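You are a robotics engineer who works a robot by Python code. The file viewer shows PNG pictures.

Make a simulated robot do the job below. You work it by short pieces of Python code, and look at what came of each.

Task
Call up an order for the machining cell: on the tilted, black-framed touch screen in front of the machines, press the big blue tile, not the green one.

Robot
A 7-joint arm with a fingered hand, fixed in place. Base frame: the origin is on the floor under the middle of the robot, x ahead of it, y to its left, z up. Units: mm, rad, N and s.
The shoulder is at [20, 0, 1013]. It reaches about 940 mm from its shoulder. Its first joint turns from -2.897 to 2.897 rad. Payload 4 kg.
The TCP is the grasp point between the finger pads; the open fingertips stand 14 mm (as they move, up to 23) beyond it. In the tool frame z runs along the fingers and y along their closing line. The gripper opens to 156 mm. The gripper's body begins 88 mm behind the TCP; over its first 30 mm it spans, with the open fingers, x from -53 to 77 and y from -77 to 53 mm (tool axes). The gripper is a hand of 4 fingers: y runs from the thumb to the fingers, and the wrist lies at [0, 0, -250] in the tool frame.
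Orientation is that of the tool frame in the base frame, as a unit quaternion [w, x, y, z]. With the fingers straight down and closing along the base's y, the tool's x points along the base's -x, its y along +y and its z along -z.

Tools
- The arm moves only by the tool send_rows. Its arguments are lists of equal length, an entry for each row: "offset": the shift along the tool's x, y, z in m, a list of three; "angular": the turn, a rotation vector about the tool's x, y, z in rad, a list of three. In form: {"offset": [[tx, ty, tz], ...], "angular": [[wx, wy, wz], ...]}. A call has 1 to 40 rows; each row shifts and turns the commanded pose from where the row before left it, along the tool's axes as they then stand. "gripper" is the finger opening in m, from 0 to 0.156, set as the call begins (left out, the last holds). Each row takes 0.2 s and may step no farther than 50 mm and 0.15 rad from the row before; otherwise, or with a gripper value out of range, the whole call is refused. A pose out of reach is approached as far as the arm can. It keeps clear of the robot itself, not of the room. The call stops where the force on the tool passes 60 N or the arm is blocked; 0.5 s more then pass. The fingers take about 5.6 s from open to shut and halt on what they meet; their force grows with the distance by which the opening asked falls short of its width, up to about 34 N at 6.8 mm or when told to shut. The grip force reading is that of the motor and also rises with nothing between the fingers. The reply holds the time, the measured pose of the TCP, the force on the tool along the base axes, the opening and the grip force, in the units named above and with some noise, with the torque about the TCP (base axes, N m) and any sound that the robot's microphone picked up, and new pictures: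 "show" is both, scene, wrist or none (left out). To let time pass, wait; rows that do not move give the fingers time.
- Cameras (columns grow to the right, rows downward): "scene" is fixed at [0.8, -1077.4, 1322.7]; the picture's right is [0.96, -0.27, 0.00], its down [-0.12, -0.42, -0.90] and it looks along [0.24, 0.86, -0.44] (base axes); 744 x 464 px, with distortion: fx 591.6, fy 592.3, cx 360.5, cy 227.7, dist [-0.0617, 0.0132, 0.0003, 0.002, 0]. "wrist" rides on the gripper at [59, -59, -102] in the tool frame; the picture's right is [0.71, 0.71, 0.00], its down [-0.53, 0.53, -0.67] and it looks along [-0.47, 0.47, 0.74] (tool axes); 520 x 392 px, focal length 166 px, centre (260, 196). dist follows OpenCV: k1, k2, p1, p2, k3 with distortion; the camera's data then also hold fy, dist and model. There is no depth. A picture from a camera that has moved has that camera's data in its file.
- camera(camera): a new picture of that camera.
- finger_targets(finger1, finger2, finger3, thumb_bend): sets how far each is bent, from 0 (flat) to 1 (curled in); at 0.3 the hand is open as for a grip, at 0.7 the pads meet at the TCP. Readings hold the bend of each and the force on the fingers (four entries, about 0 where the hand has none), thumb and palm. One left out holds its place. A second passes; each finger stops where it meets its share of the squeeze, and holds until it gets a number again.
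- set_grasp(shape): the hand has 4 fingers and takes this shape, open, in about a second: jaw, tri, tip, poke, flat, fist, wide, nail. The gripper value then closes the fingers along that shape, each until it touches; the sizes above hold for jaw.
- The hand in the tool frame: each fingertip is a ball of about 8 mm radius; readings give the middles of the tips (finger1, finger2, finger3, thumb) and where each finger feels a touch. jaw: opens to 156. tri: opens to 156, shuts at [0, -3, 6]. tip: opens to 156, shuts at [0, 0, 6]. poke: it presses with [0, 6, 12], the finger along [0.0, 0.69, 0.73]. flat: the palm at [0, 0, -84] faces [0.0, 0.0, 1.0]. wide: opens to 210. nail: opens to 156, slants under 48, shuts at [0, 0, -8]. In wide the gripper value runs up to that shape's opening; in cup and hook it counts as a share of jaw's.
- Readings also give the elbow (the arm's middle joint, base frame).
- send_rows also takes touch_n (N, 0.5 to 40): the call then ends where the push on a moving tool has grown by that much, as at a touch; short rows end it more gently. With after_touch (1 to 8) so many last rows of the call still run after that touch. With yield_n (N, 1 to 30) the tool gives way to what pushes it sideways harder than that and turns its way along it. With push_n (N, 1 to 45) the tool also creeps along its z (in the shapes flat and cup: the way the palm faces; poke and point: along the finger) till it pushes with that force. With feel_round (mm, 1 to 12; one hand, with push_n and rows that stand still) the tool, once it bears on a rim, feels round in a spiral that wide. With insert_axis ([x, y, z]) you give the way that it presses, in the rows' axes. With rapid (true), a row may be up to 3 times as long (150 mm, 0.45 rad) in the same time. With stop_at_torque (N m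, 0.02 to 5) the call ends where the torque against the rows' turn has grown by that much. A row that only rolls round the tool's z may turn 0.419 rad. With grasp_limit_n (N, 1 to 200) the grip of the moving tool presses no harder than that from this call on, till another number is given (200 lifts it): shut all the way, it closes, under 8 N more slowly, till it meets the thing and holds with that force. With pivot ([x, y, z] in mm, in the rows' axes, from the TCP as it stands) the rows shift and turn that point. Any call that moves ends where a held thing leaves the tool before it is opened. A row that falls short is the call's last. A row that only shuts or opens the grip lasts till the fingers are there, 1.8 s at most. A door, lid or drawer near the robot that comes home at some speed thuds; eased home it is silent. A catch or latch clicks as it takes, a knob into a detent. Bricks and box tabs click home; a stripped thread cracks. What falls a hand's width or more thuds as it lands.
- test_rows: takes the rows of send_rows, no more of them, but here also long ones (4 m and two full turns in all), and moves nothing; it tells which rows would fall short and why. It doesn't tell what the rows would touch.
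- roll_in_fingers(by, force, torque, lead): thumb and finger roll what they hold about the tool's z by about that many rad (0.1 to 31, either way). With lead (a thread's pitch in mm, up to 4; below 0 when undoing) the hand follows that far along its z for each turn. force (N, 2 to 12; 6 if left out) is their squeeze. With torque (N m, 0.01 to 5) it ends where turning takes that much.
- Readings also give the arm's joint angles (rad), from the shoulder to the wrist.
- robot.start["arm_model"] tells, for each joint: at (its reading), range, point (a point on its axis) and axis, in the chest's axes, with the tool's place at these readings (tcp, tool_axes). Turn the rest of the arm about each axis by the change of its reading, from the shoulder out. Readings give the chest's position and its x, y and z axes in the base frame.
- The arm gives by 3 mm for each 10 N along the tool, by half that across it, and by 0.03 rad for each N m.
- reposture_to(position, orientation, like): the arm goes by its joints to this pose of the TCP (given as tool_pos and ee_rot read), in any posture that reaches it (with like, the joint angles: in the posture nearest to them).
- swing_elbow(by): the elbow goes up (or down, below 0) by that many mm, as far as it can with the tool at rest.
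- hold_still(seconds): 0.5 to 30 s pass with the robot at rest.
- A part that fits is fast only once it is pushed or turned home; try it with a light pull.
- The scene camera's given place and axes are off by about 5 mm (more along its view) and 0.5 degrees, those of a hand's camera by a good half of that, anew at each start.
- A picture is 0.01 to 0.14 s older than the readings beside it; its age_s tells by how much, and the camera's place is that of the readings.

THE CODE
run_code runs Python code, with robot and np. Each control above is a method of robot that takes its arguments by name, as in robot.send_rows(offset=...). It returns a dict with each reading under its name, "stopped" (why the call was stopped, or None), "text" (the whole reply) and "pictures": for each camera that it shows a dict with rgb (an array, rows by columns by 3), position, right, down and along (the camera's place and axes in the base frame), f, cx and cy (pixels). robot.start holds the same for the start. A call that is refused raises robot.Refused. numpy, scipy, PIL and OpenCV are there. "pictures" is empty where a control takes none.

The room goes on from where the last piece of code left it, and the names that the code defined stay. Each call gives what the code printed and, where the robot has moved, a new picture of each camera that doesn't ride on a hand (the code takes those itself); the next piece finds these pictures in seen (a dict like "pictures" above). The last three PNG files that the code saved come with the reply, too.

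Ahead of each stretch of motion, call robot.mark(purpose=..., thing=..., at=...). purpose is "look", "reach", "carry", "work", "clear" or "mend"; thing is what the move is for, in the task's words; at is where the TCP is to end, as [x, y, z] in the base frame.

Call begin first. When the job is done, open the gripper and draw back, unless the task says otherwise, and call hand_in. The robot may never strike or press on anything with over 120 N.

Request:
begin()

```text
The code runs in /workdir/runs/start0.
time_s: 0.0
tool_pos: [354.5, -328.8, 1150.3]
ee_rot: [0.0, 0.002, 1.0, 0.0]
force: [0.2, -0.2, 0.0]
torque: [-0.01, 0.01, 0.01]
width: 155.9
grasp_force: 0.0
shape: jaw
bend: [0.3, 0.3, 0.3, 0.3]
finger forces: [0.0, 0.1, 0.0, 0.0, 0.1, 0.0]
fingertips: [[86.0, 0.1, 6.2], [0.4, 86.1, 5.8], [-85.9, 0.0, 5.9], [0.1, -86.2, 5.8]]
joint angles: [-1.468, -0.674, -1.536, 1.222, 2.433, -1.862, 1.272]
elbow: [33.9, -207.1, 1268.4]
chest position: [0.8, 0.0, 1013.0]
chest axes: [[1.0, -0.0002, 0.0], [0.0002, 1.0, 0.0], [0.0, 0.0, 1.0]]
at 0 s; pictures: scene
```

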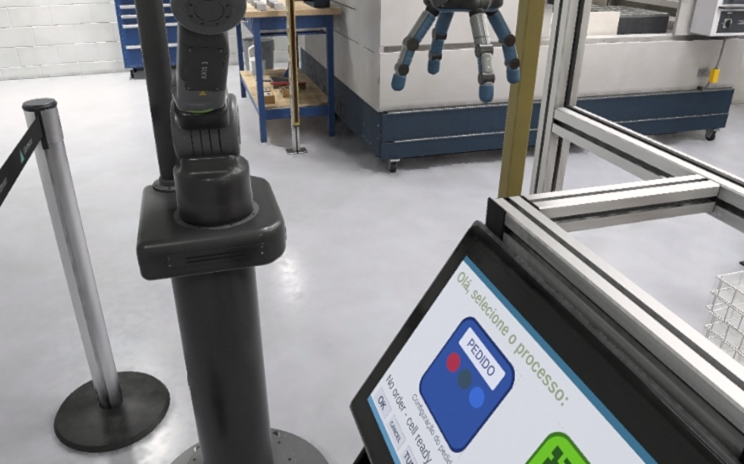

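```python
from PIL import Image
print(robot.start.keys())
print(robot.start['arm_model'])
s=robot.camera(camera='scene'); w=robot.camera(camera='wrist')
S=s['pictures']['scene']; W0=w['pictures']['wrist']
for P in (S,W0): print({k:v for k,v in P.items() if k!='rgb'})
Image.fromarray(S['rgb']).resize((1488,928),Image.LANCZOS).save('s.png')
Image.fromarray(W0['rgb']).resize((1560,1176),Image.LANCZOS).save('w.png')
```

```text
dict_keys(['stopped', 'text', 'time_s', 'tool_pos', 'ee_rot', 'force', 'torque', 'width', 'grasp_force', 'shape', 'bend', 'finger forces', 'fingertips', 'joint angles', 'elbow', 'chest position', 'chest axes', 'pictures', 'arm_model'])
{'at': [-1.46835, -0.67317, -1.53519, 1.22156, 2.43299, -1.86244, 1.27235], 'range': [[-2.86234, 2.86234], [-1.46608, 2.05949], [-2.56563, 2.56563], [0.03491, 2.56563], [-2.86234, 2.86234], [-2.00713, 0.95993], [-3.00197, 3.00197]], 'point': [[20.0, 0.0, -164.7], [20.0, 0.0, 0.0], [13.8, -60.6, 76.4], [36.4, -204.8, 255.5], [128.1, -258.5, 316.2], [354.8, -328.4, 387.6], [354.8, -328.4, 317.6]], 'axis': [[0.0, 0.0, -1.0], [-0.9948, 0.1023, 0.0], [-0.0638, -0.6202, 0.7818], [0.0446, 0.7809, 0.6231], [0.9149, -0.2823, 0.2884], [-0.2949, -0.9555, 0.0], [0.0008, -0.0002, -1.0]], 'slides': [False, False, False, False, False, False, False], 'tcp': [355.0, -328.5, 137.3], 'tool_axes': [[-1.0, 0.0009, -0.0008], [0.0009, 1.0, -0.0002], [0.0008, -0.0002, -1.0]]}
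{'position': array([ 8.0000e-01, -1.0774e+03,  1.3227e+03]), 'right': array([ 0.9624, -0.2715,  0.    ]), 'down': array([-0.1192, -0.4226, -0.8985]), 'along': array([ 0.2439,  0.8647, -0.439 ]), 'f': 591.6, 'cx': 360.5, 'cy': 227.7, 'fy': 592.3, 'dist': array([-0.0617,  0.0132,  0.0003,  0.002 ,  0.    ]), 'model': 'radial', 'age_s': 0.095}
{'position': array([ 295.4, -387.5, 1251.1]), 'right': array([-0.707 ,  0.7072, -0.0013]), 'down': array([0.5253, 0.5265, 0.6685]), 'along': array([ 0.4735,  0.4719, -0.7438]), 'f': 166.3, 'cx': 260.0, 'cy': 196.0, 'age_s': 0.042}
at 0 s; pictures: s.png, w.png
```

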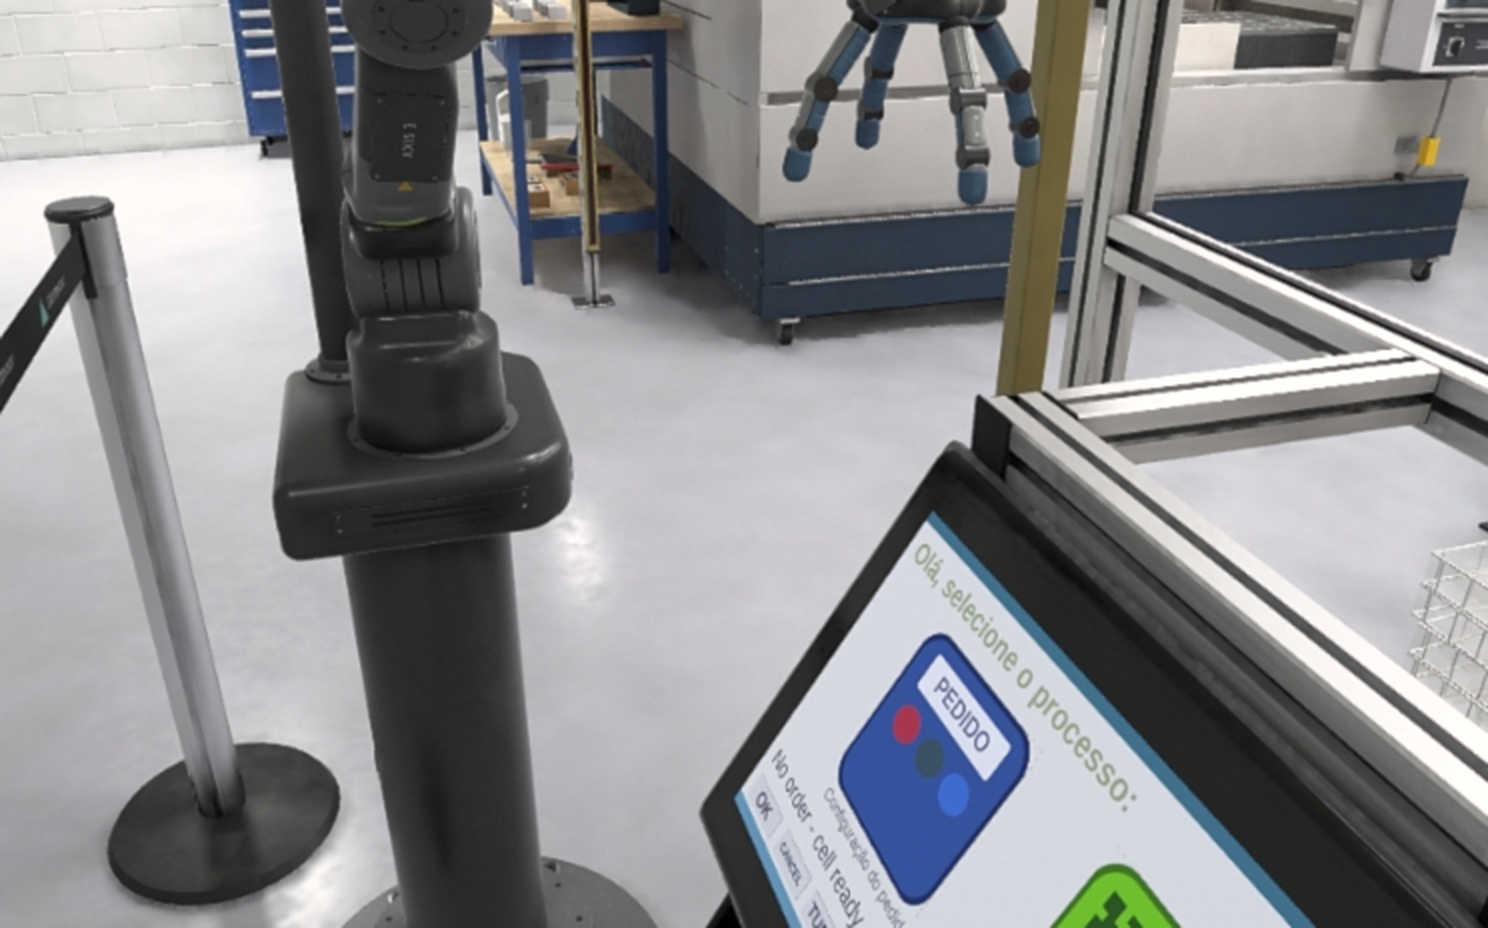

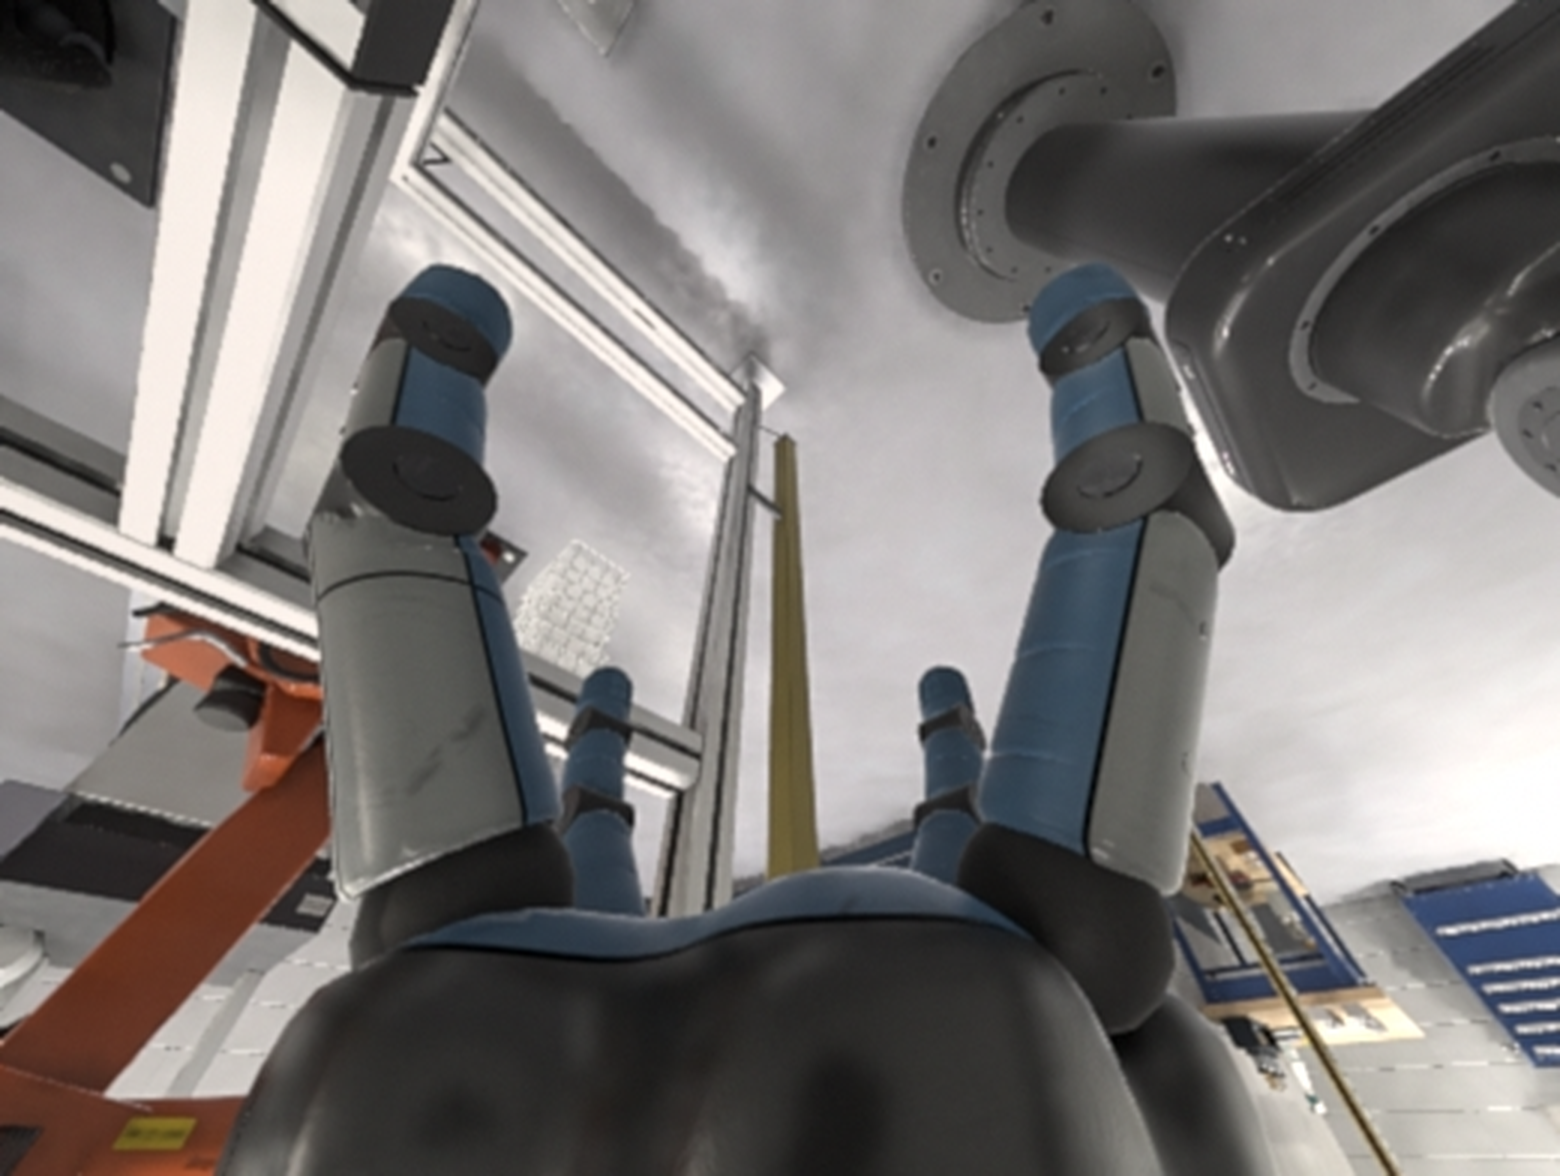

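```python
import cv2
def ray(P,u,v):
    K=np.array([[P['f'],0,P['cx']],[0,P.get('fy',P['f']),P['cy']],[0,0,1]])
    d=np.array(P.get('dist',np.zeros(5)),float)
    x,y=cv2.undistortPoints(np.array([[[u,v]]],float),K,d)[0,0]
    r=x*np.array(P['right'])+y*np.array(P['down'])+np.array(P['along'])
    return r/np.linalg.norm(r)
def rs(P,u,v,k): return ray(P,(u+.5)/k-.5,(v+.5)/k-.5)
def tri(L):
    A=np.zeros((3,3));b=np.zeros(3)
    for o,d in L:
        M=np.eye(3)-np.outer(d,d);A+=M;b+=M@o
    p=np.linalg.solve(A,b)
    return p,[np.linalg.norm(np.cross(p-o,d)) for o,d in L]
for a,b in [((1437,368),(120,527)),((1405,350),(215,567)),((976,397),(357,85)),((975,452),(418,92)),((1113,215),(700,735))]:
    print(tri([(S['position'],rs(S,*a,2)),(W0['position'],rs(W0,*b,3))]))
Image.fromarray(S['rgb'][180:464,330:744]).resize((414*4,284*4),Image.LANCZOS).save('s.png')
Image.fromarray(W0['rgb'][0:200,0:200]).resize((1200,1200),Image.LANCZOS).save('w.png')
```

```text
(array([ 641.54972716, -523.9466229 , 1040.25318436]), [np.float64(1.3110783653726172), np.float64(1.311078365372788)])
(array([ 649.33016585, -487.40752134, 1036.79292029]), [np.float64(3.2661469061992365), np.float64(3.266146906199241)])
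(array([ 354.23557778, -475.13206197, 1042.40771208]), [np.float64(20.614702976973547), np.float64(20.61470297697354)])
(array([ 356.25143681, -478.00410206, 1004.30717407]), [np.float64(20.398265794505242), np.float64(20.398265794505278)])
(array([ 589.77326625, -196.4573404 , 1052.49124102]), [np.float64(15.870214938536336), np.float64(15.870214938536096)])
at 0 s; pictures: s.png, w.png
```

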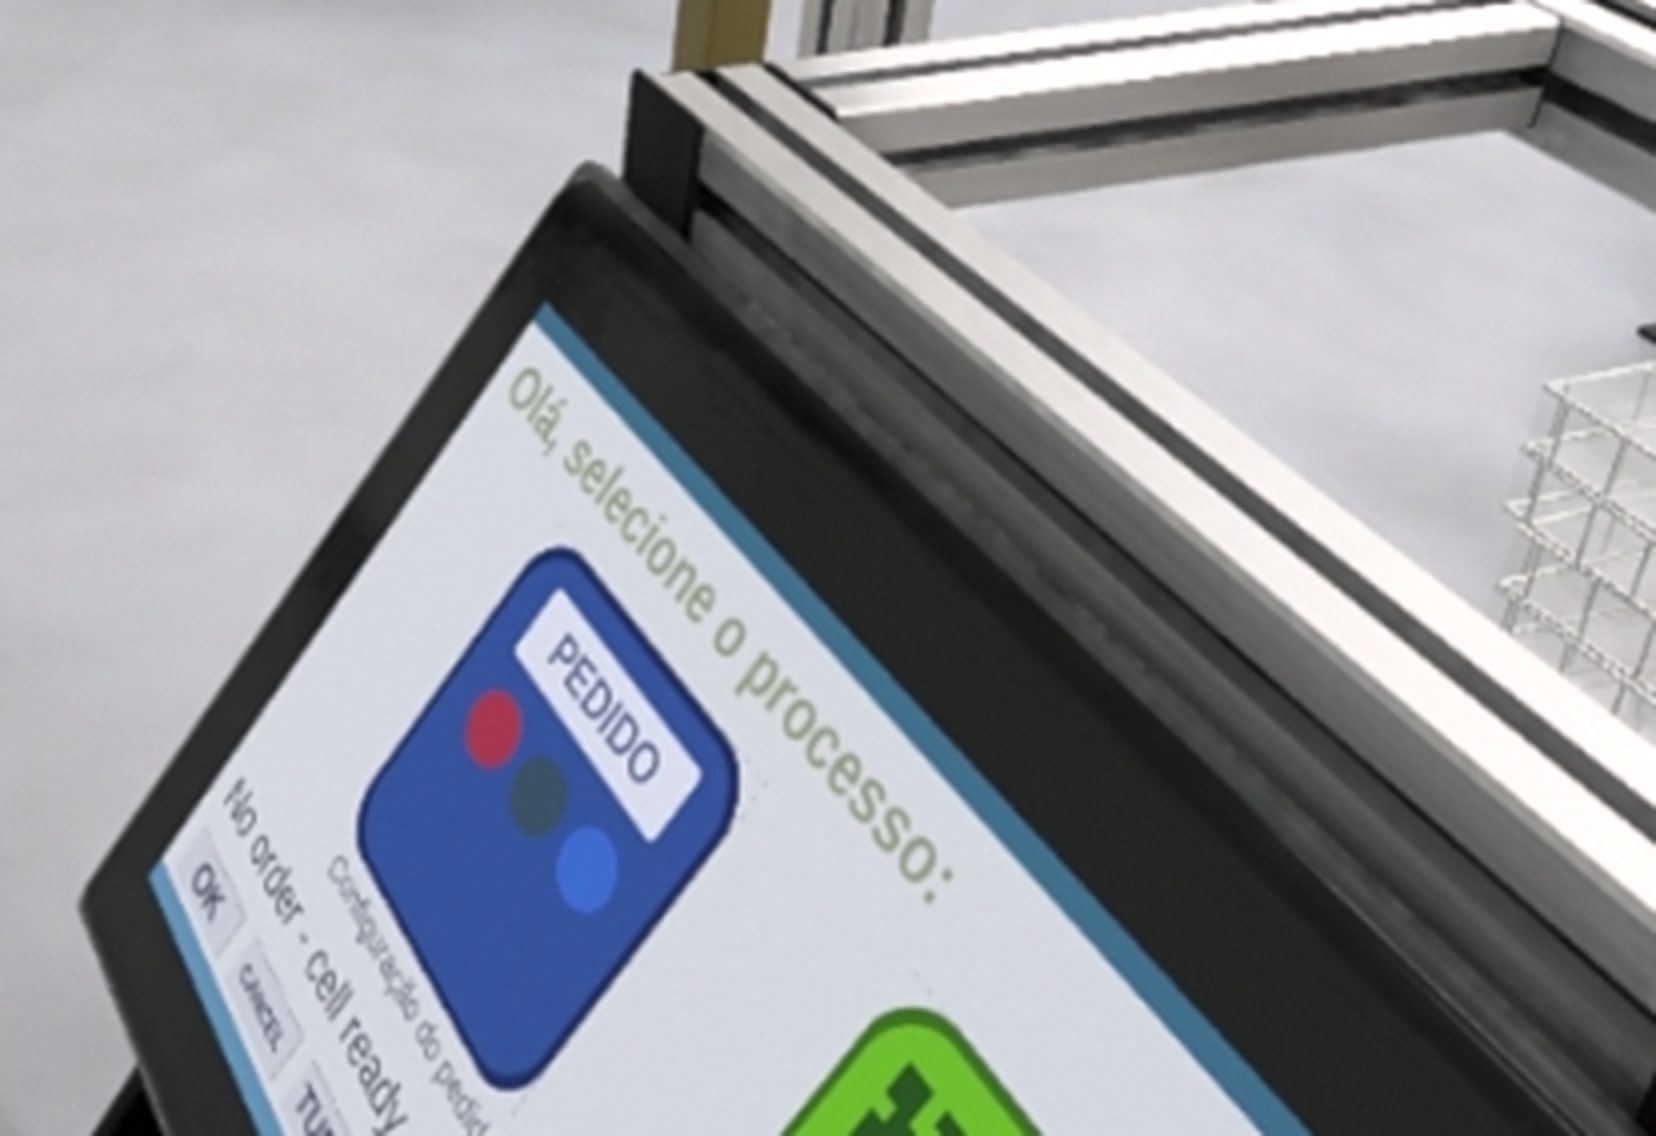

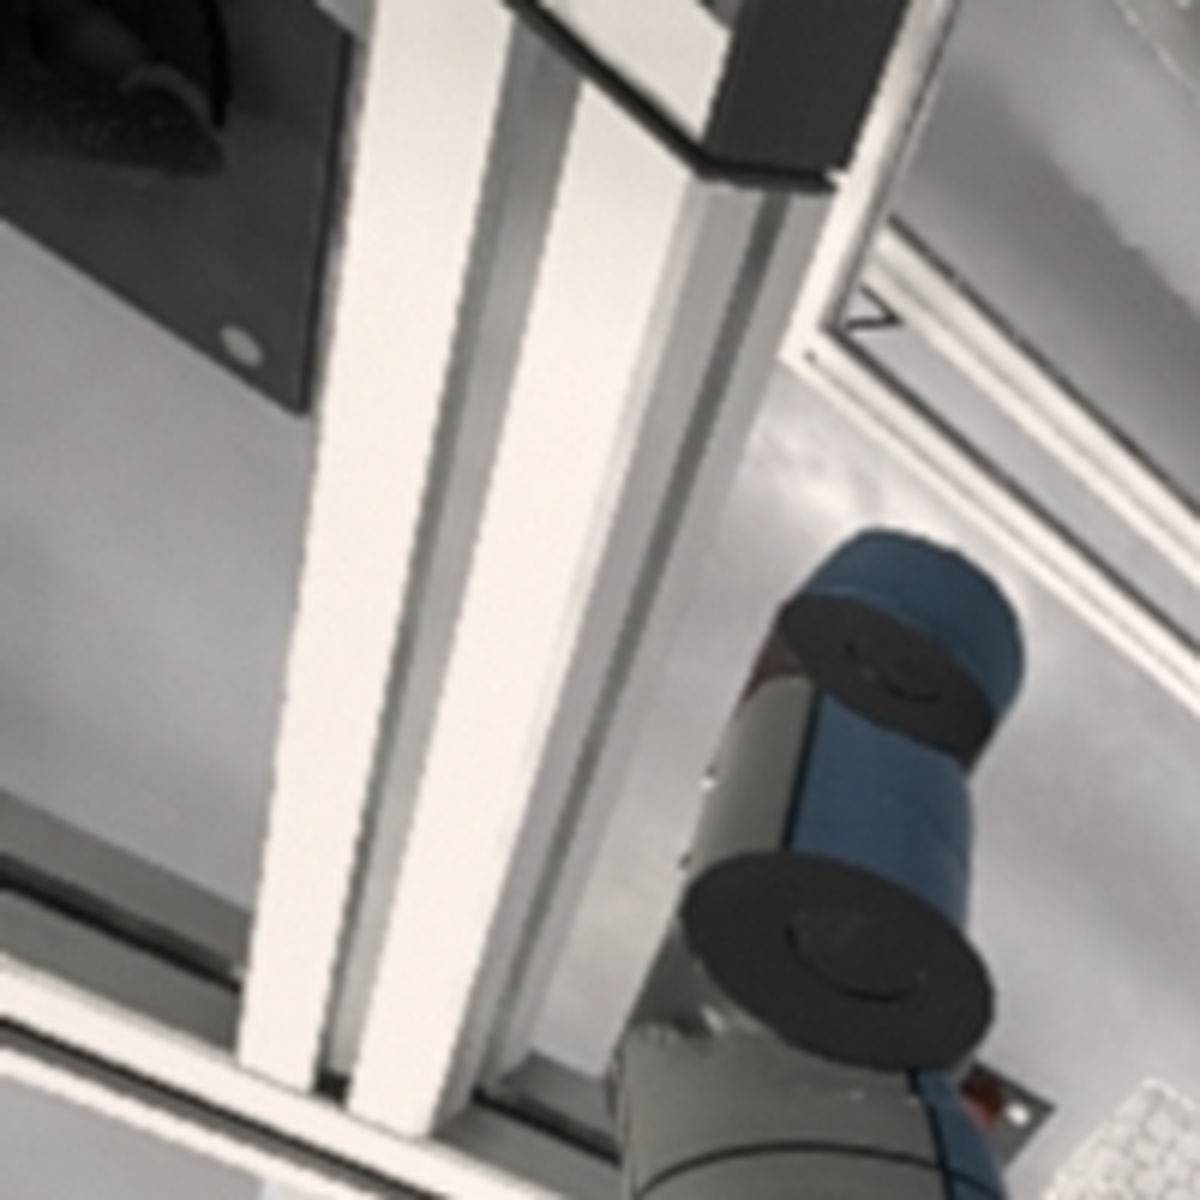

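```python
def rc(u,v): return ray(S,(u+.5)/4-.5+330,(v+.5)/4-.5+180)
def nl(a,b):
    n=np.cross(rc(*a),rc(*b)); return n/np.linalg.norm(n)
top=nl((547,300),(1310,1133)); bot=nl((150,878),(262,1133)); left=nl((547,300),(150,878))
h=np.cross(top,bot);h/=np.linalg.norm(h);print('h',h)
for n_ in (top,bot,nl((770,65),(1655,750))):
    hh=np.cross(n_,[0,0,1]);print(hh/np.linalg.norm(hh))
h=np.cross(top,[0,0,1]);h/=np.linalg.norm(h)
if h[1]>0:h=-h
v=np.cross(left,h);v/=np.linalg.norm(v)
if v[2]<0:v=-v
n=np.cross(h,v);print(h,v,n)
o=S['position']
def onz(d,z):return o+d*(z-o[2])/d[2]
for p in [(637,70),(700,125),(770,65),(1655,750),(1655,910)]: print(p,onz(rc(*p),1040))
for z in (990,1005,1020,1035):
    c=onz(rc(585,165),z)
    f=lambda u,vv:o+rc(u,vv)*((c-o)@n)/(rc(u,vv)@n)
    print(z,c.round(),'tile',f(540,810).round(),'TL',f(547,300).round(),'BL',f(150,878).round(),'size',np.linalg.norm(f(560,520)-f(755,780)),np.linalg.norm(f(560,520)-f(345,825)))
```

```text
h [-0.01742254  0.99963931  0.02043763]
[ 7.34673561e-05  9.99999997e-01 -0.00000000e+00]
[-0.01077592  0.99994194  0.        ]
[ 0.01331012  0.99991142 -0.        ]
[-7.34673561e-05 -9.99999997e-01  0.00000000e+00] [ 5.33394838e-01 -3.91871086e-05  8.45866387e-01] [-8.45866385e-01  6.21435670e-05  5.33394840e-01]
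(637, 70) [ 331.59067797 -481.35567273 1040.        ]
(700, 125) [ 330.60967285 -523.16553361 1040.        ]
(770, 65) [ 372.93974033 -488.79989629 1040.        ]
(1655, 750) [ 368.45003785 -826.08489144 1040.        ]
(1655, 910) [ 333.52365318 -859.77027819 1040.        ]
990 [ 337. -444.  990.] tile [ 259. -600.  867.] TL [ 315. -468.  955.] BL [ 182. -468.  745.] size 122.0329995267813 122.14027328048628
1005 [ 322. -472. 1005.] tile [ 248. -622.  887.] TL [ 301. -495.  972.] BL [ 174. -495.  771.] size 116.5310608646181 116.63349811004068
1020 [ 307. -501. 1020.] tile [ 236. -643.  908.] TL [ 287. -523.  989.] BL [ 166. -523.  797.] size 111.02912220245477 111.12672293959487
1035 [ 292. -529. 1035.] tile [ 224. -665.  929.] TL [ 273. -550. 1005.] BL [ 158. -550.  823.] size 105.52718354029167 105.61994776914922
at 0 s; pictures: none, as the robot has not moved
```

```python
from scipy.spatial.transform import Rotation as R, Slerp
tile=np.array([248.,-622,887])
robot.mark(purpose='reach',thing='big blue tile on the touch screen',at=(tile+n*100).round().tolist())
r=robot.set_grasp(shape='poke');print(r['text'])
def pose(r):
    q=r['ee_rot'];return np.array(r['tool_pos'],float),R.from_quat([q[1],q[2],q[3],q[0]])
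def rows(p0,R0,path):
    off=[];ang=[]
    for p,Rr in path:
        off.append((R0.inv().apply(p-p0)/1000).tolist());ang.append((R0.inv()*Rr).as_rotvec().tolist());p0,R0=p,Rr
    return dict(offset=off,angular=ang)
def ori(a):
    a=np.radians(a);Y=np.array([0,1.,0])
    z=np.cos(a)*-n-np.sin(a)*Y;y=np.sin(a)*-n+np.cos(a)*Y
    return R.from_matrix(np.c_[np.cross(y,z),y,z])
p0,R0=pose(r)
for a in (0,20,30,43):
    print(a,robot.test_rows(**rows(p0,R0,[(tile+n*100,ori(a)),(tile-n*10,ori(a))]))['text'])
W1=robot.camera(camera='wrist')['pictures']['wrist']
Image.fromarray(W1['rgb']).resize((1040,784),Image.LANCZOS).save('w.png')
```

```text
time_s: 1.6
tool_pos: [354.6, -328.8, 1150.4]
ee_rot: [0.0, 0.002, 1.0, 0.0]
force: [0.3, -0.1, -0.1]
torque: [0.0, 0.03, -0.01]
width: 0.3
grasp_force: 0.0
shape: poke
bend: [0.76, 0.75, 0.77, 0.93]
finger forces: [0.1, 0.0, 0.0, 0.0, 0.1, 0.0]
fingertips: [[20.9, -0.6, -29.6], [0.1, 22.3, -27.6], [-22.3, -0.1, -31.2], [0.3, 2.5, 4.1]]
joint angles: [-1.468, -0.674, -1.536, 1.222, 2.433, -1.862, 1.272]
elbow: [33.9, -207.1, 1268.4]
chest position: [0.8, 0.0, 1013.0]
chest axes: [[1.0, 0.0, 0.0], [0.0, 1.0, 0.0], [0.0, 0.0, 1.0]]
0 every row is in reach
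fingertips at the last pose, as now bent (base frame): [[222.0, -622.0, 879.0], [234.0, -599.0, 897.0], [243.0, -622.0, 917.0], [261.0, -619.0, 880.0]]
20 every row is in reach
fingertips at the last pose, as now bent (base frame): [[224.0, -612.0, 878.0], [242.0, -591.0, 892.0], [245.0, -612.0, 916.0], [262.0, -621.0, 879.0]]
30 every row is in reach
fingertips at the last pose, as now bent (base frame): [[226.0, -608.0, 877.0], [247.0, -588.0, 888.0], [247.0, -607.0, 915.0], [262.0, -621.0, 879.0]]
43 every row is in reach
fingertips at the last pose, as now bent (base frame): [[229.0, -602.0, 875.0], [254.0, -586.0, 884.0], [250.0, -601.0, 912.0], [262.0, -623.0, 879.0]]
at 2 s; pictures: scene, w.png
```

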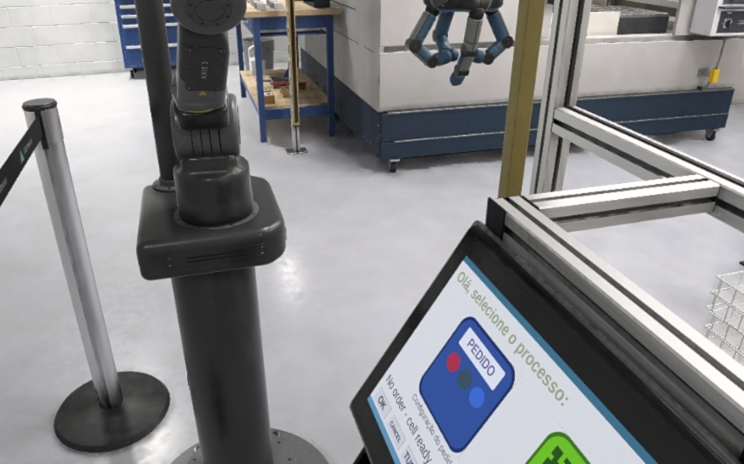

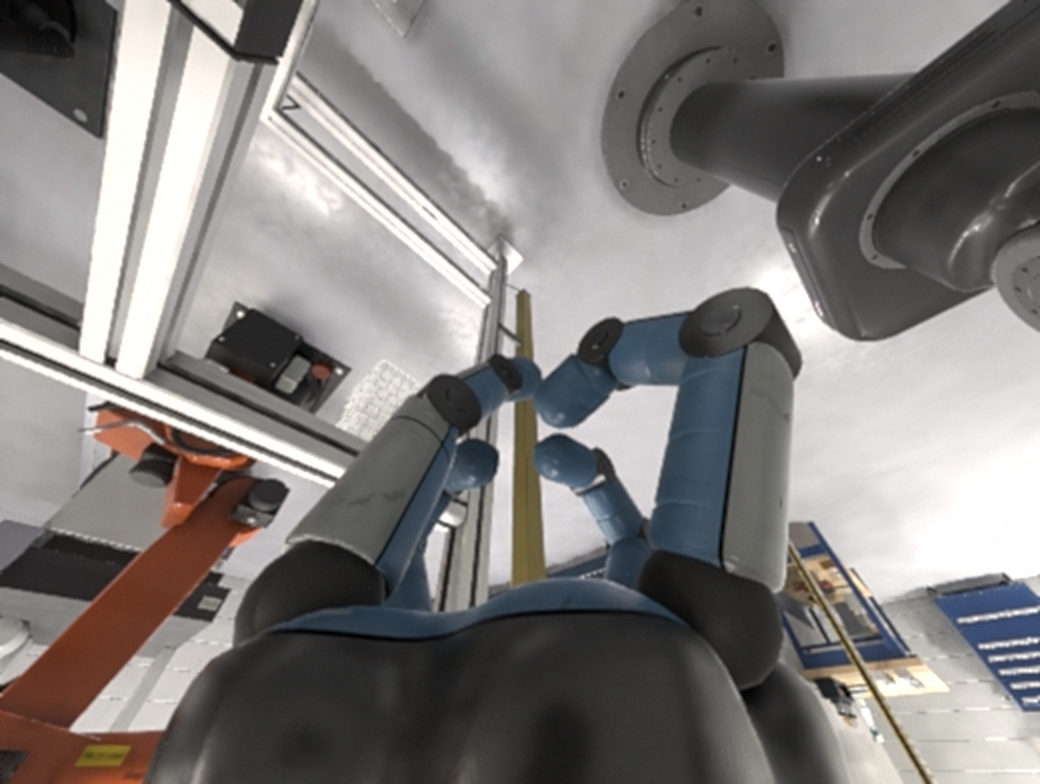

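```python
Rt=ori(0);pe=tile+n*100;pc=np.array([165.,-450,1140])
N=18;sl=Slerp([0,1],R.concatenate([R0,Rt]));path=[]
for i in range(1,N+1):
    t=i/N;t=3*t*t-2*t**3
    path.append(((1-t)**2*p0+2*t*(1-t)*pc+t*t*pe,sl(t)))
obs=[np.array([330.,y,1040]) for y in range(-900,-465,10)]+[np.array([x,-475.,1040]) for x in range(330,650,10)]+[np.array([322.,y,1005])-v*k for y in range(-900,-455,15) for k in range(0,320,15)]
obs=np.array(obs)
cl=[min(np.linalg.norm(obs-(p+Rr.apply([0,0,-k])),axis=1).min() for k in range(30,260,20)) for p,Rr in path]
print(np.round(cl))
rw=rows(p0,R0,path);t_=robot.test_rows(**rw)['text'];print(t_)
if t_.startswith('every row') and min(cl)>115:
    r=robot.send_rows(**rw,show='wrist');print(r['text'])
    W2=robot.camera(camera='wrist')['pictures']['wrist']
    Image.fromarray(W2['rgb']).resize((1560,1176),Image.LANCZOS).save('w.png')
```

```text
[199. 193. 185. 175. 166. 158. 153. 152. 154. 160. 167. 166. 160. 152.
 144. 137. 132. 130.]
every row is in reach
fingertips at the last pose, as now bent (base frame): [[129.0, -622.0, 938.0], [141.0, -599.0, 955.0], [150.0, -622.0, 975.0], [168.0, -619.0, 938.0]]
time_s: 5.7
tool_pos: [165.3, -620.9, 938.0]
ee_rot: [0.481, -0.001, 0.877, 0.002]
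force: [-0.9, 0.4, -0.7]
torque: [0.0, -0.01, 0.01]
width: 0.3
grasp_force: 0.0
shape: poke
bend: [0.77, 0.77, 0.77, 0.91]
finger forces: [0.0, 0.0, 0.0, 0.1, 0.0, 0.1]
fingertips: [[22.9, 0.3, -32.1], [-0.5, 23.1, -32.0], [-22.1, 0.1, -31.6], [0.2, 0.1, 5.9]]
joint angles: [-0.888, -1.461, -1.564, 1.086, 2.618, -1.269, 0.274]
elbow: [-155.1, -275.1, 1049.2]
joints allow a turn about the tool's z of: [2.793, -3.142]
chest position: [0.8, 0.0, 1013.0]
chest axes: [[1.0, 0.0, 0.0], [0.0, 1.0, 0.0], [0.0, 0.0, 1.0]]
at 6 s; pictures: scene, w.png
```

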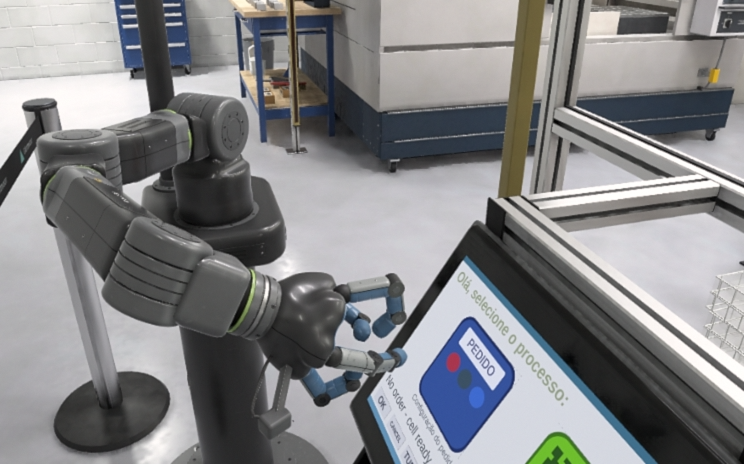

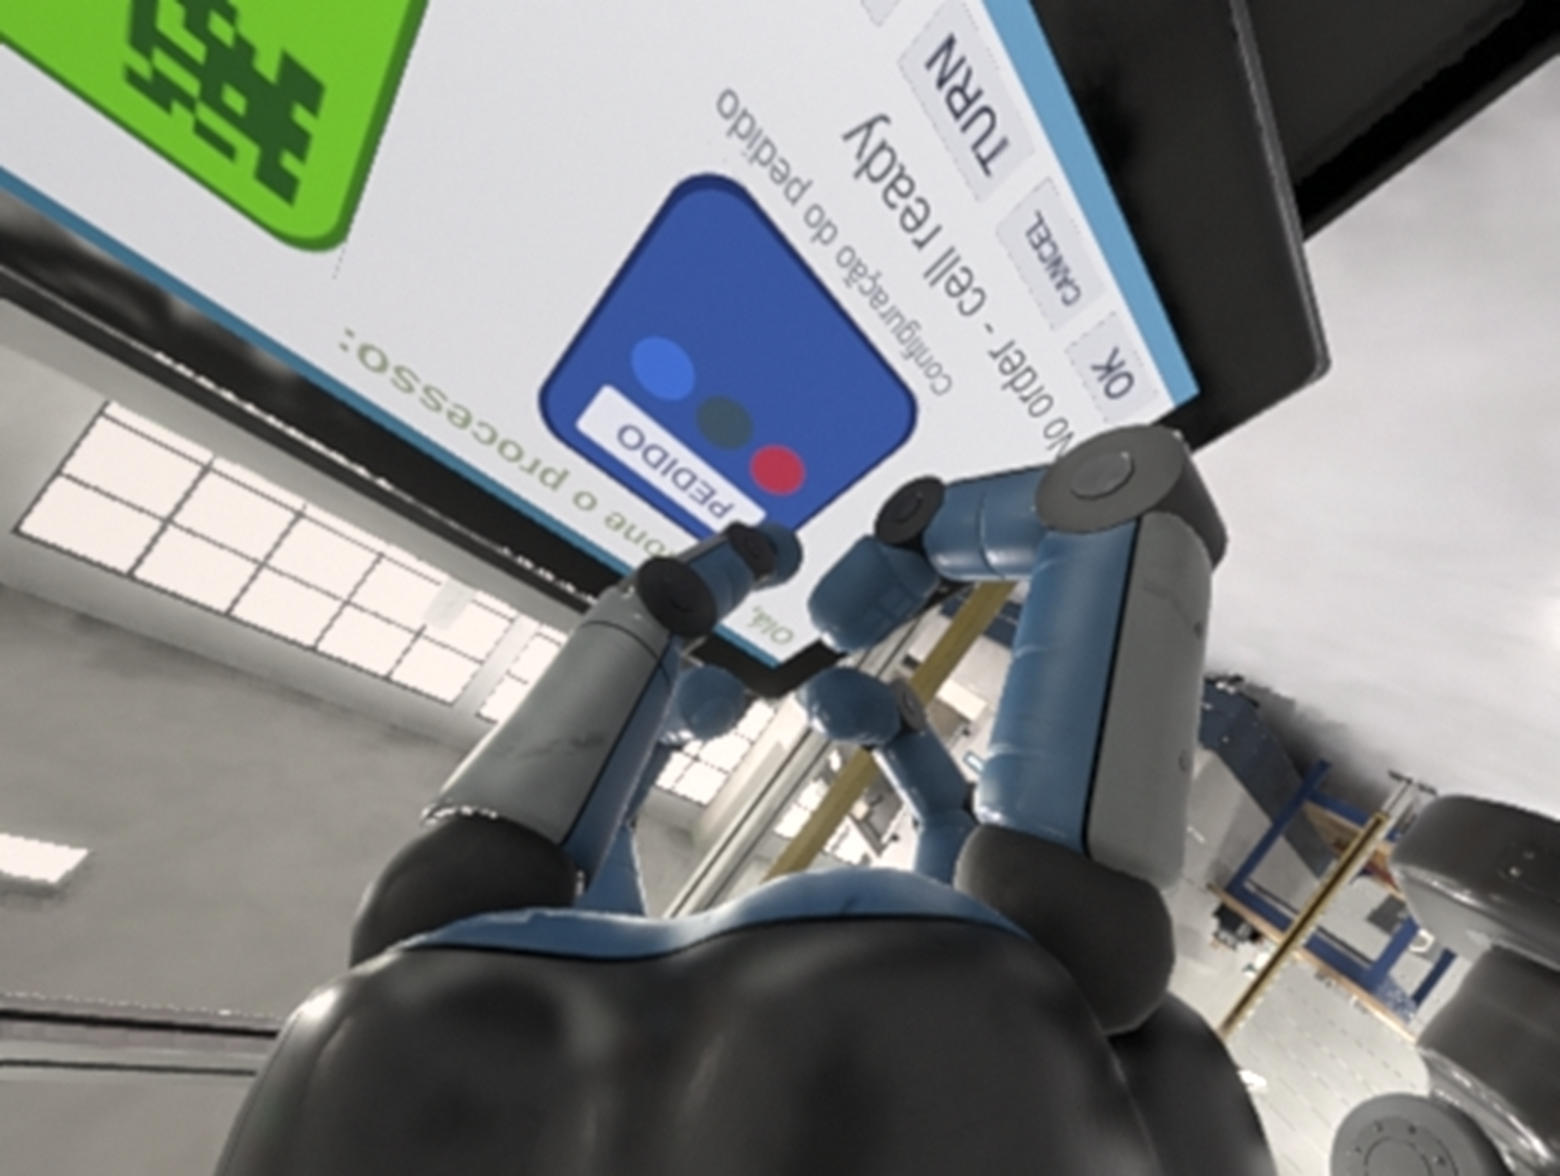

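```python
pts={}
for k,a,b in [('red',(493,729),(777,469)),('grey',(538,795),(724,423)),('blue',(587,869),(662,368)),('BL',(150,878),(1198,393)),('TL',(547,300),(775,668)),('lab',(655,843),(606,384)),('colon',(931,898),(349,332))]:
    p,e=tri([(S['position'],rc(*a)),(W2['position'],rs(W2,*b,3))]);pts[k]=p;print(k,p.round(1),np.round(e,1),round((p-tile)@n,1))
d=np.mean([pts[k]@n for k in('red','grey','blue')])
def onp(P,dd):return P['position']+dd*(d-P['position']@n)/(dd@n)
c1=np.mean([onp(S,rc(*a)) for a in[(560,545),(740,785),(510,1090),(357,828)]],0)
c2=np.mean([onp(W2,rs(W2,*a,3)) for a in[(539,403),(917,410)]],0)
print(c1,c2,W2['position'])
```

```text
red [ 237.4 -612.   907.4] [2.2 2.2] 19.9
grey [ 237.7 -639.7  907.4] [1.7 1.7] 19.6
blue [ 238.1 -668.   907.1] [1.2 1.2] 19.1
BL [ 162.3 -535.9  807.4] [1.4 1.4] 30.0
TL [ 290.5 -520.6  984.4] [3.1 3.1] 16.0
lab [ 249.8 -678.8  922.2] [1. 1.] 17.3
colon [ 276.  -749.3  960.3] [0.6 0.6] 15.4
[ 236.56105597 -639.02298013  905.49320904] [ 233.84435457 -643.68256711  901.18556177] [  49.3 -682.2  942.5]
at 6 s; pictures: none, as the robot has not moved
```

```python
tile=(c1+c2)/2
contact=tile+n*14
pre=contact+n*16
robot.mark(purpose='reach',thing='big blue tile on the touch screen',at=pre.round().tolist())
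N=6;path=[(pe+(pre-pe)*(3*(i/N)**2-2*(i/N)**3),Rt) for i in range(1,N+1)]
r=robot.send_rows(**rows(pe,Rt,path));print(r['tool_pos'],r['force'],r['stopped'],r['finger forces'])
if r['stopped'] is None and np.linalg.norm(r['force'])<2.5:
    robot.mark(purpose='work',thing='big blue tile on the touch screen',at=contact.round().tolist())
    off=[[0,0,.002]]*16+[[0,0,0],[0,0,-.005],[0,0,-.01]]
    r=robot.send_rows(offset=off,angular=[[0,0,0]]*len(off),touch_n=3,after_touch=3);print(r['text'])
W3=robot.camera(camera='wrist')['pictures']['wrist']
Image.fromarray(W3['rgb']).resize((1040,784),Image.LANCZOS).rotate(180).save('w.png')
```

```text
[211.4, -642.0, 921.3] [-0.1, -0.9, 0.0] None [0.0, 0.0, 0.0, 0.0, 0.1, 0.1]
time_s: 11.4
tool_pos: [214.9, -642.9, 917.6]
ee_rot: [0.485, -0.002, 0.874, 0.002]
force: [-0.6, 0.3, 0.5]
torque: [0.05, -0.02, -0.03]
width: 0.3
grasp_force: 0.0
shape: poke
bend: [0.77, 0.77, 0.77, 0.91]
finger forces: [0.1, 0.0, 0.0, 0.0, 0.1, 0.1]
fingertips: [[22.9, 0.3, -32.1], [-0.5, 23.1, -32.0], [-22.1, 0.1, -31.6], [-0.1, -0.1, 7.0]]
joint angles: [-1.028, -1.456, -1.658, 0.977, 2.688, -1.21, 0.229]
elbow: [-117.8, -296.8, 1049.4]
joints allow a turn about the tool's z of: [2.793, -3.142]
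a touch in row 12; it went on from row 17
chest position: [0.8, 0.0, 1013.0]
chest axes: [[1.0, 0.0, 0.0], [0.0, 1.0, 0.0], [0.0, 0.0, 1.0]]
heard: click
at 11 s; pictures: scene, w.png
```

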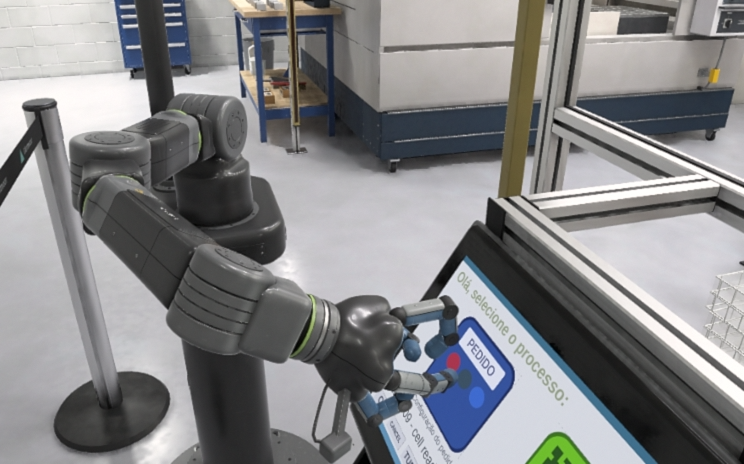

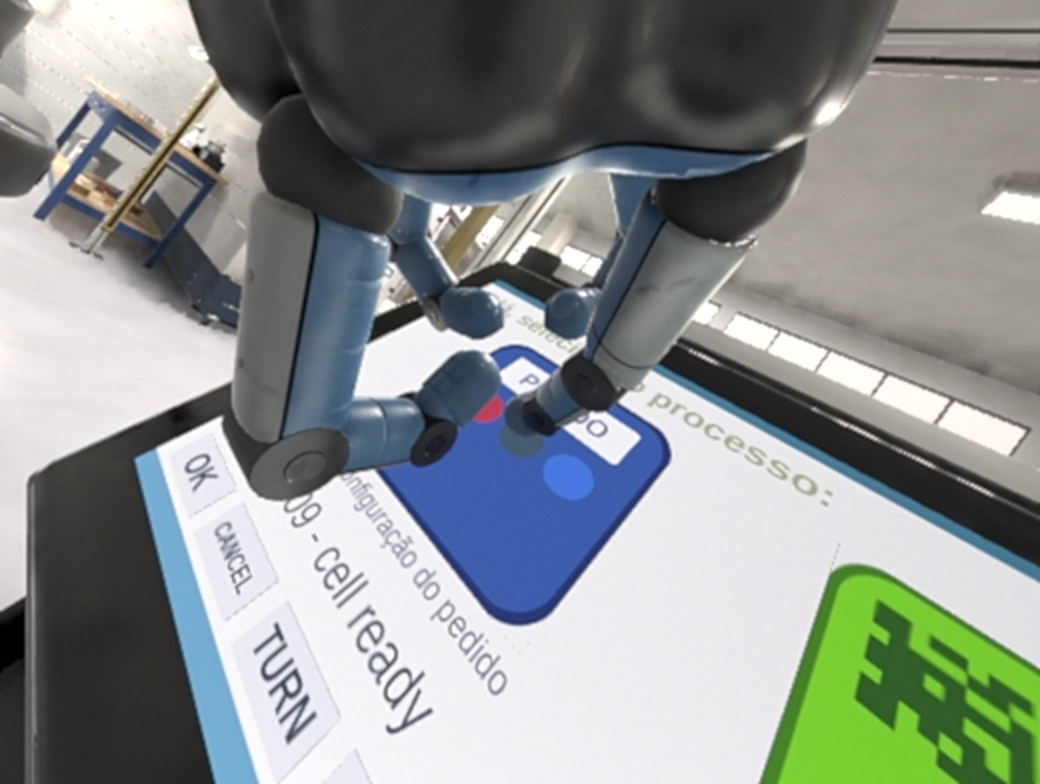

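```python
p1,R1=pose(r);pb=p1+n*115+np.array([0,15,15])
robot.mark(purpose='clear',thing='touch screen',at=pb.round().tolist())
N=7;path=[(p1+(pb-p1)*(3*(i/N)**2-2*(i/N)**3),R1) for i in range(1,N+1)]
rw=rows(p1,R1,path);t_=robot.test_rows(**rw)['text'];print(t_)
if t_.startswith('every row'):
    r=robot.send_rows(**rw,gripper=0.156);print(r['text'])
S2=robot.camera(camera='scene')['pictures']['scene']
Image.fromarray(S2['rgb'][180:464,330:744]).resize((414*3,284*3),Image.LANCZOS).save('s.png')
W3=robot.camera(camera='wrist')['pictures']['wrist']
Image.fromarray(W3['rgb']).resize((1040,784),Image.LANCZOS).rotate(180).save('w.png')
```

```text
every row is in reach
fingertips at the last pose, as now bent (base frame): [[78.0, -626.0, 991.0], [91.0, -603.0, 1011.0], [103.0, -626.0, 1030.0], [124.0, -626.0, 990.0]]
time_s: 13.1
tool_pos: [116.8, -626.1, 993.9]
ee_rot: [0.485, -0.001, 0.875, 0.001]
force: [0.2, 0.3, 0.2]
torque: [0.0, 0.0, 0.02]
width: 0.3
grasp_force: 0.0
shape: poke
bend: [0.77, 0.77, 0.77, 0.91]
finger forces: [0.0, 0.0, 0.0, 0.0, 0.1, 0.0]
fingertips: [[22.9, 0.3, -32.1], [-0.5, 23.1, -32.0], [-22.1, 0.1, -31.6], [-0.1, -0.1, 7.0]]
joint angles: [-0.874, -1.358, -1.593, 0.955, 2.737, -1.405, 0.232]
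elbow: [-157.3, -264.4, 1079.3]
joints allow a turn about the tool's z of: [2.793, -3.316]
chest position: [0.8, 0.0, 1013.0]
chest axes: [[1.0, 0.0, 0.0], [0.0, 1.0, 0.0], [0.0, 0.0, 1.0]]
at 13 s; pictures: scene, s.png, w.png
```

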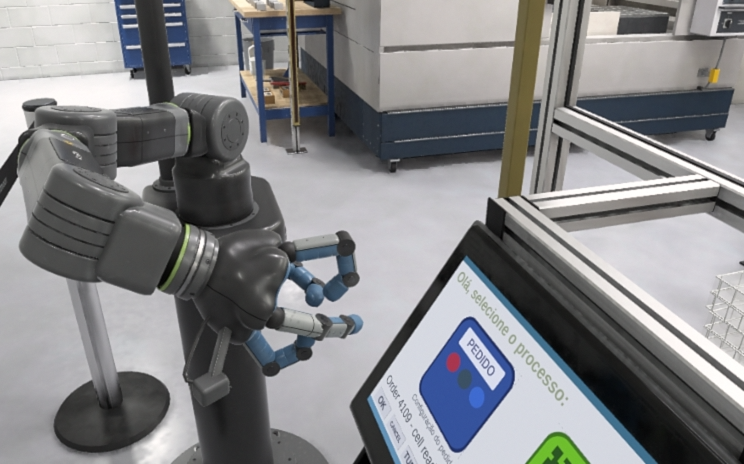

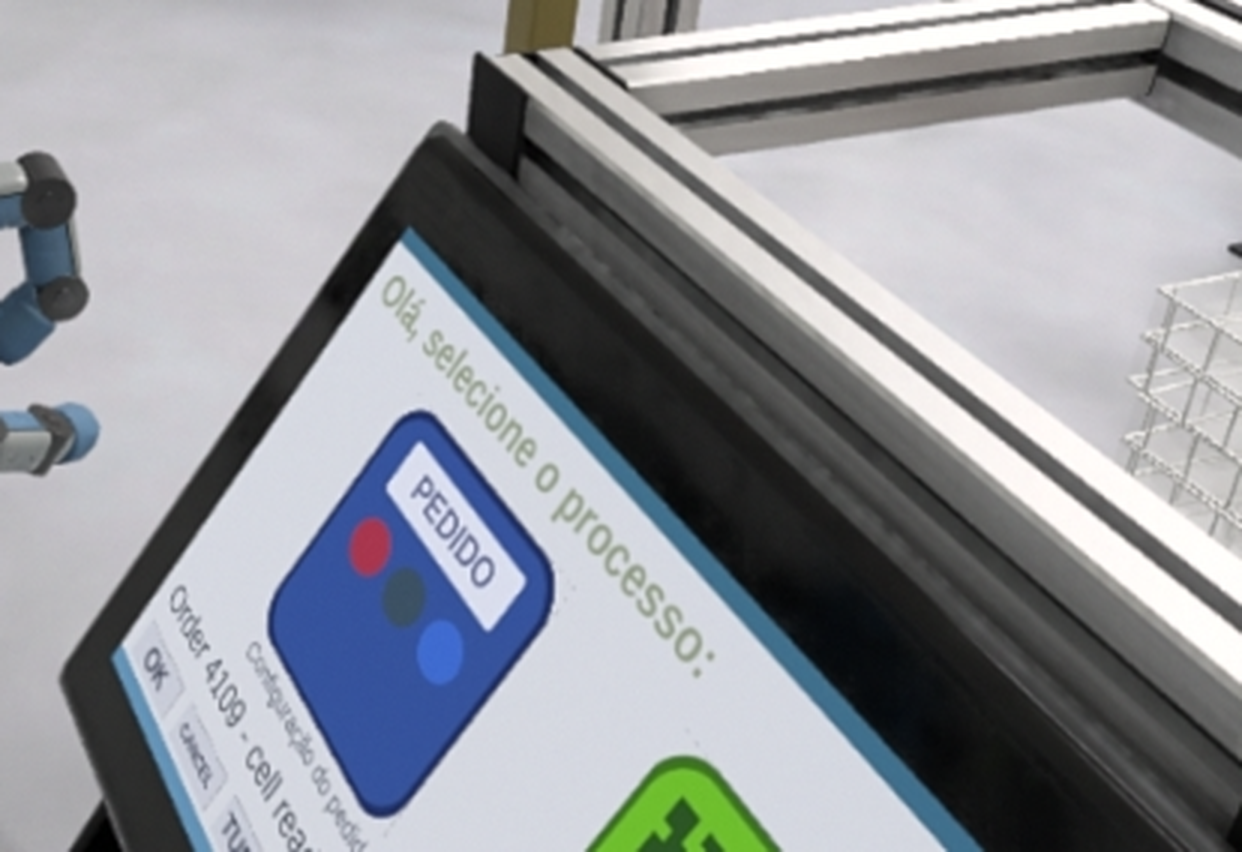

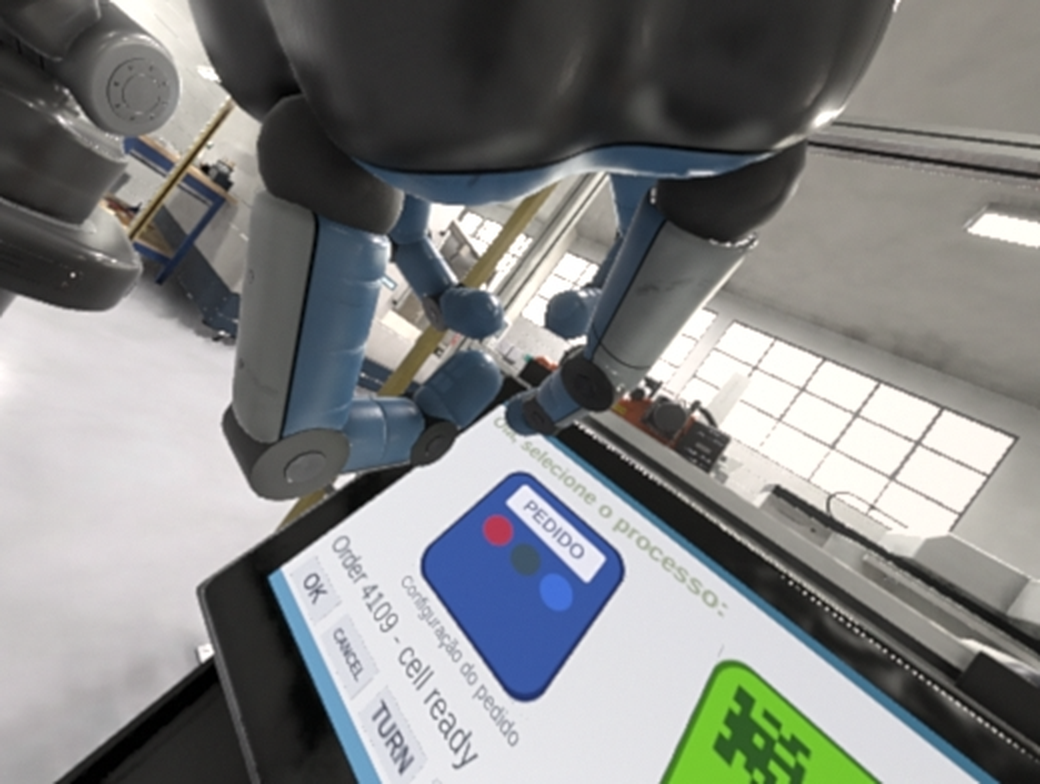

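```python
r=robot.set_grasp(shape='jaw');print(r['width'],r['force'],r['stopped'])
```

```text
151.6 [0.1, 0.5, 0.0] None
at 14 s; pictures: scene
```

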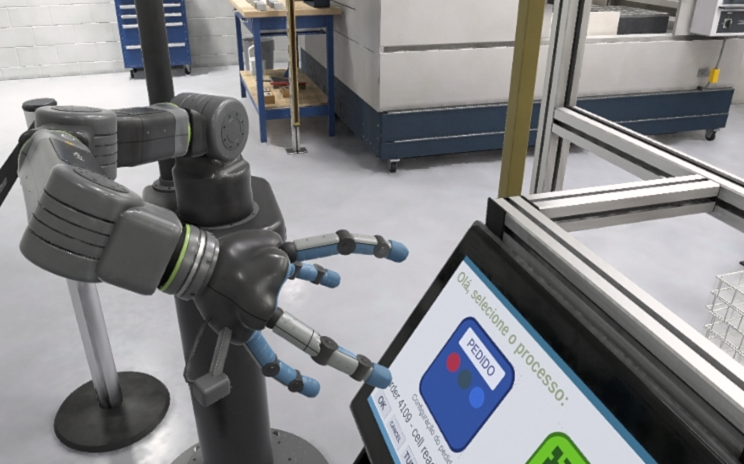

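Request:
hand_in()

```text
Handed in.
```

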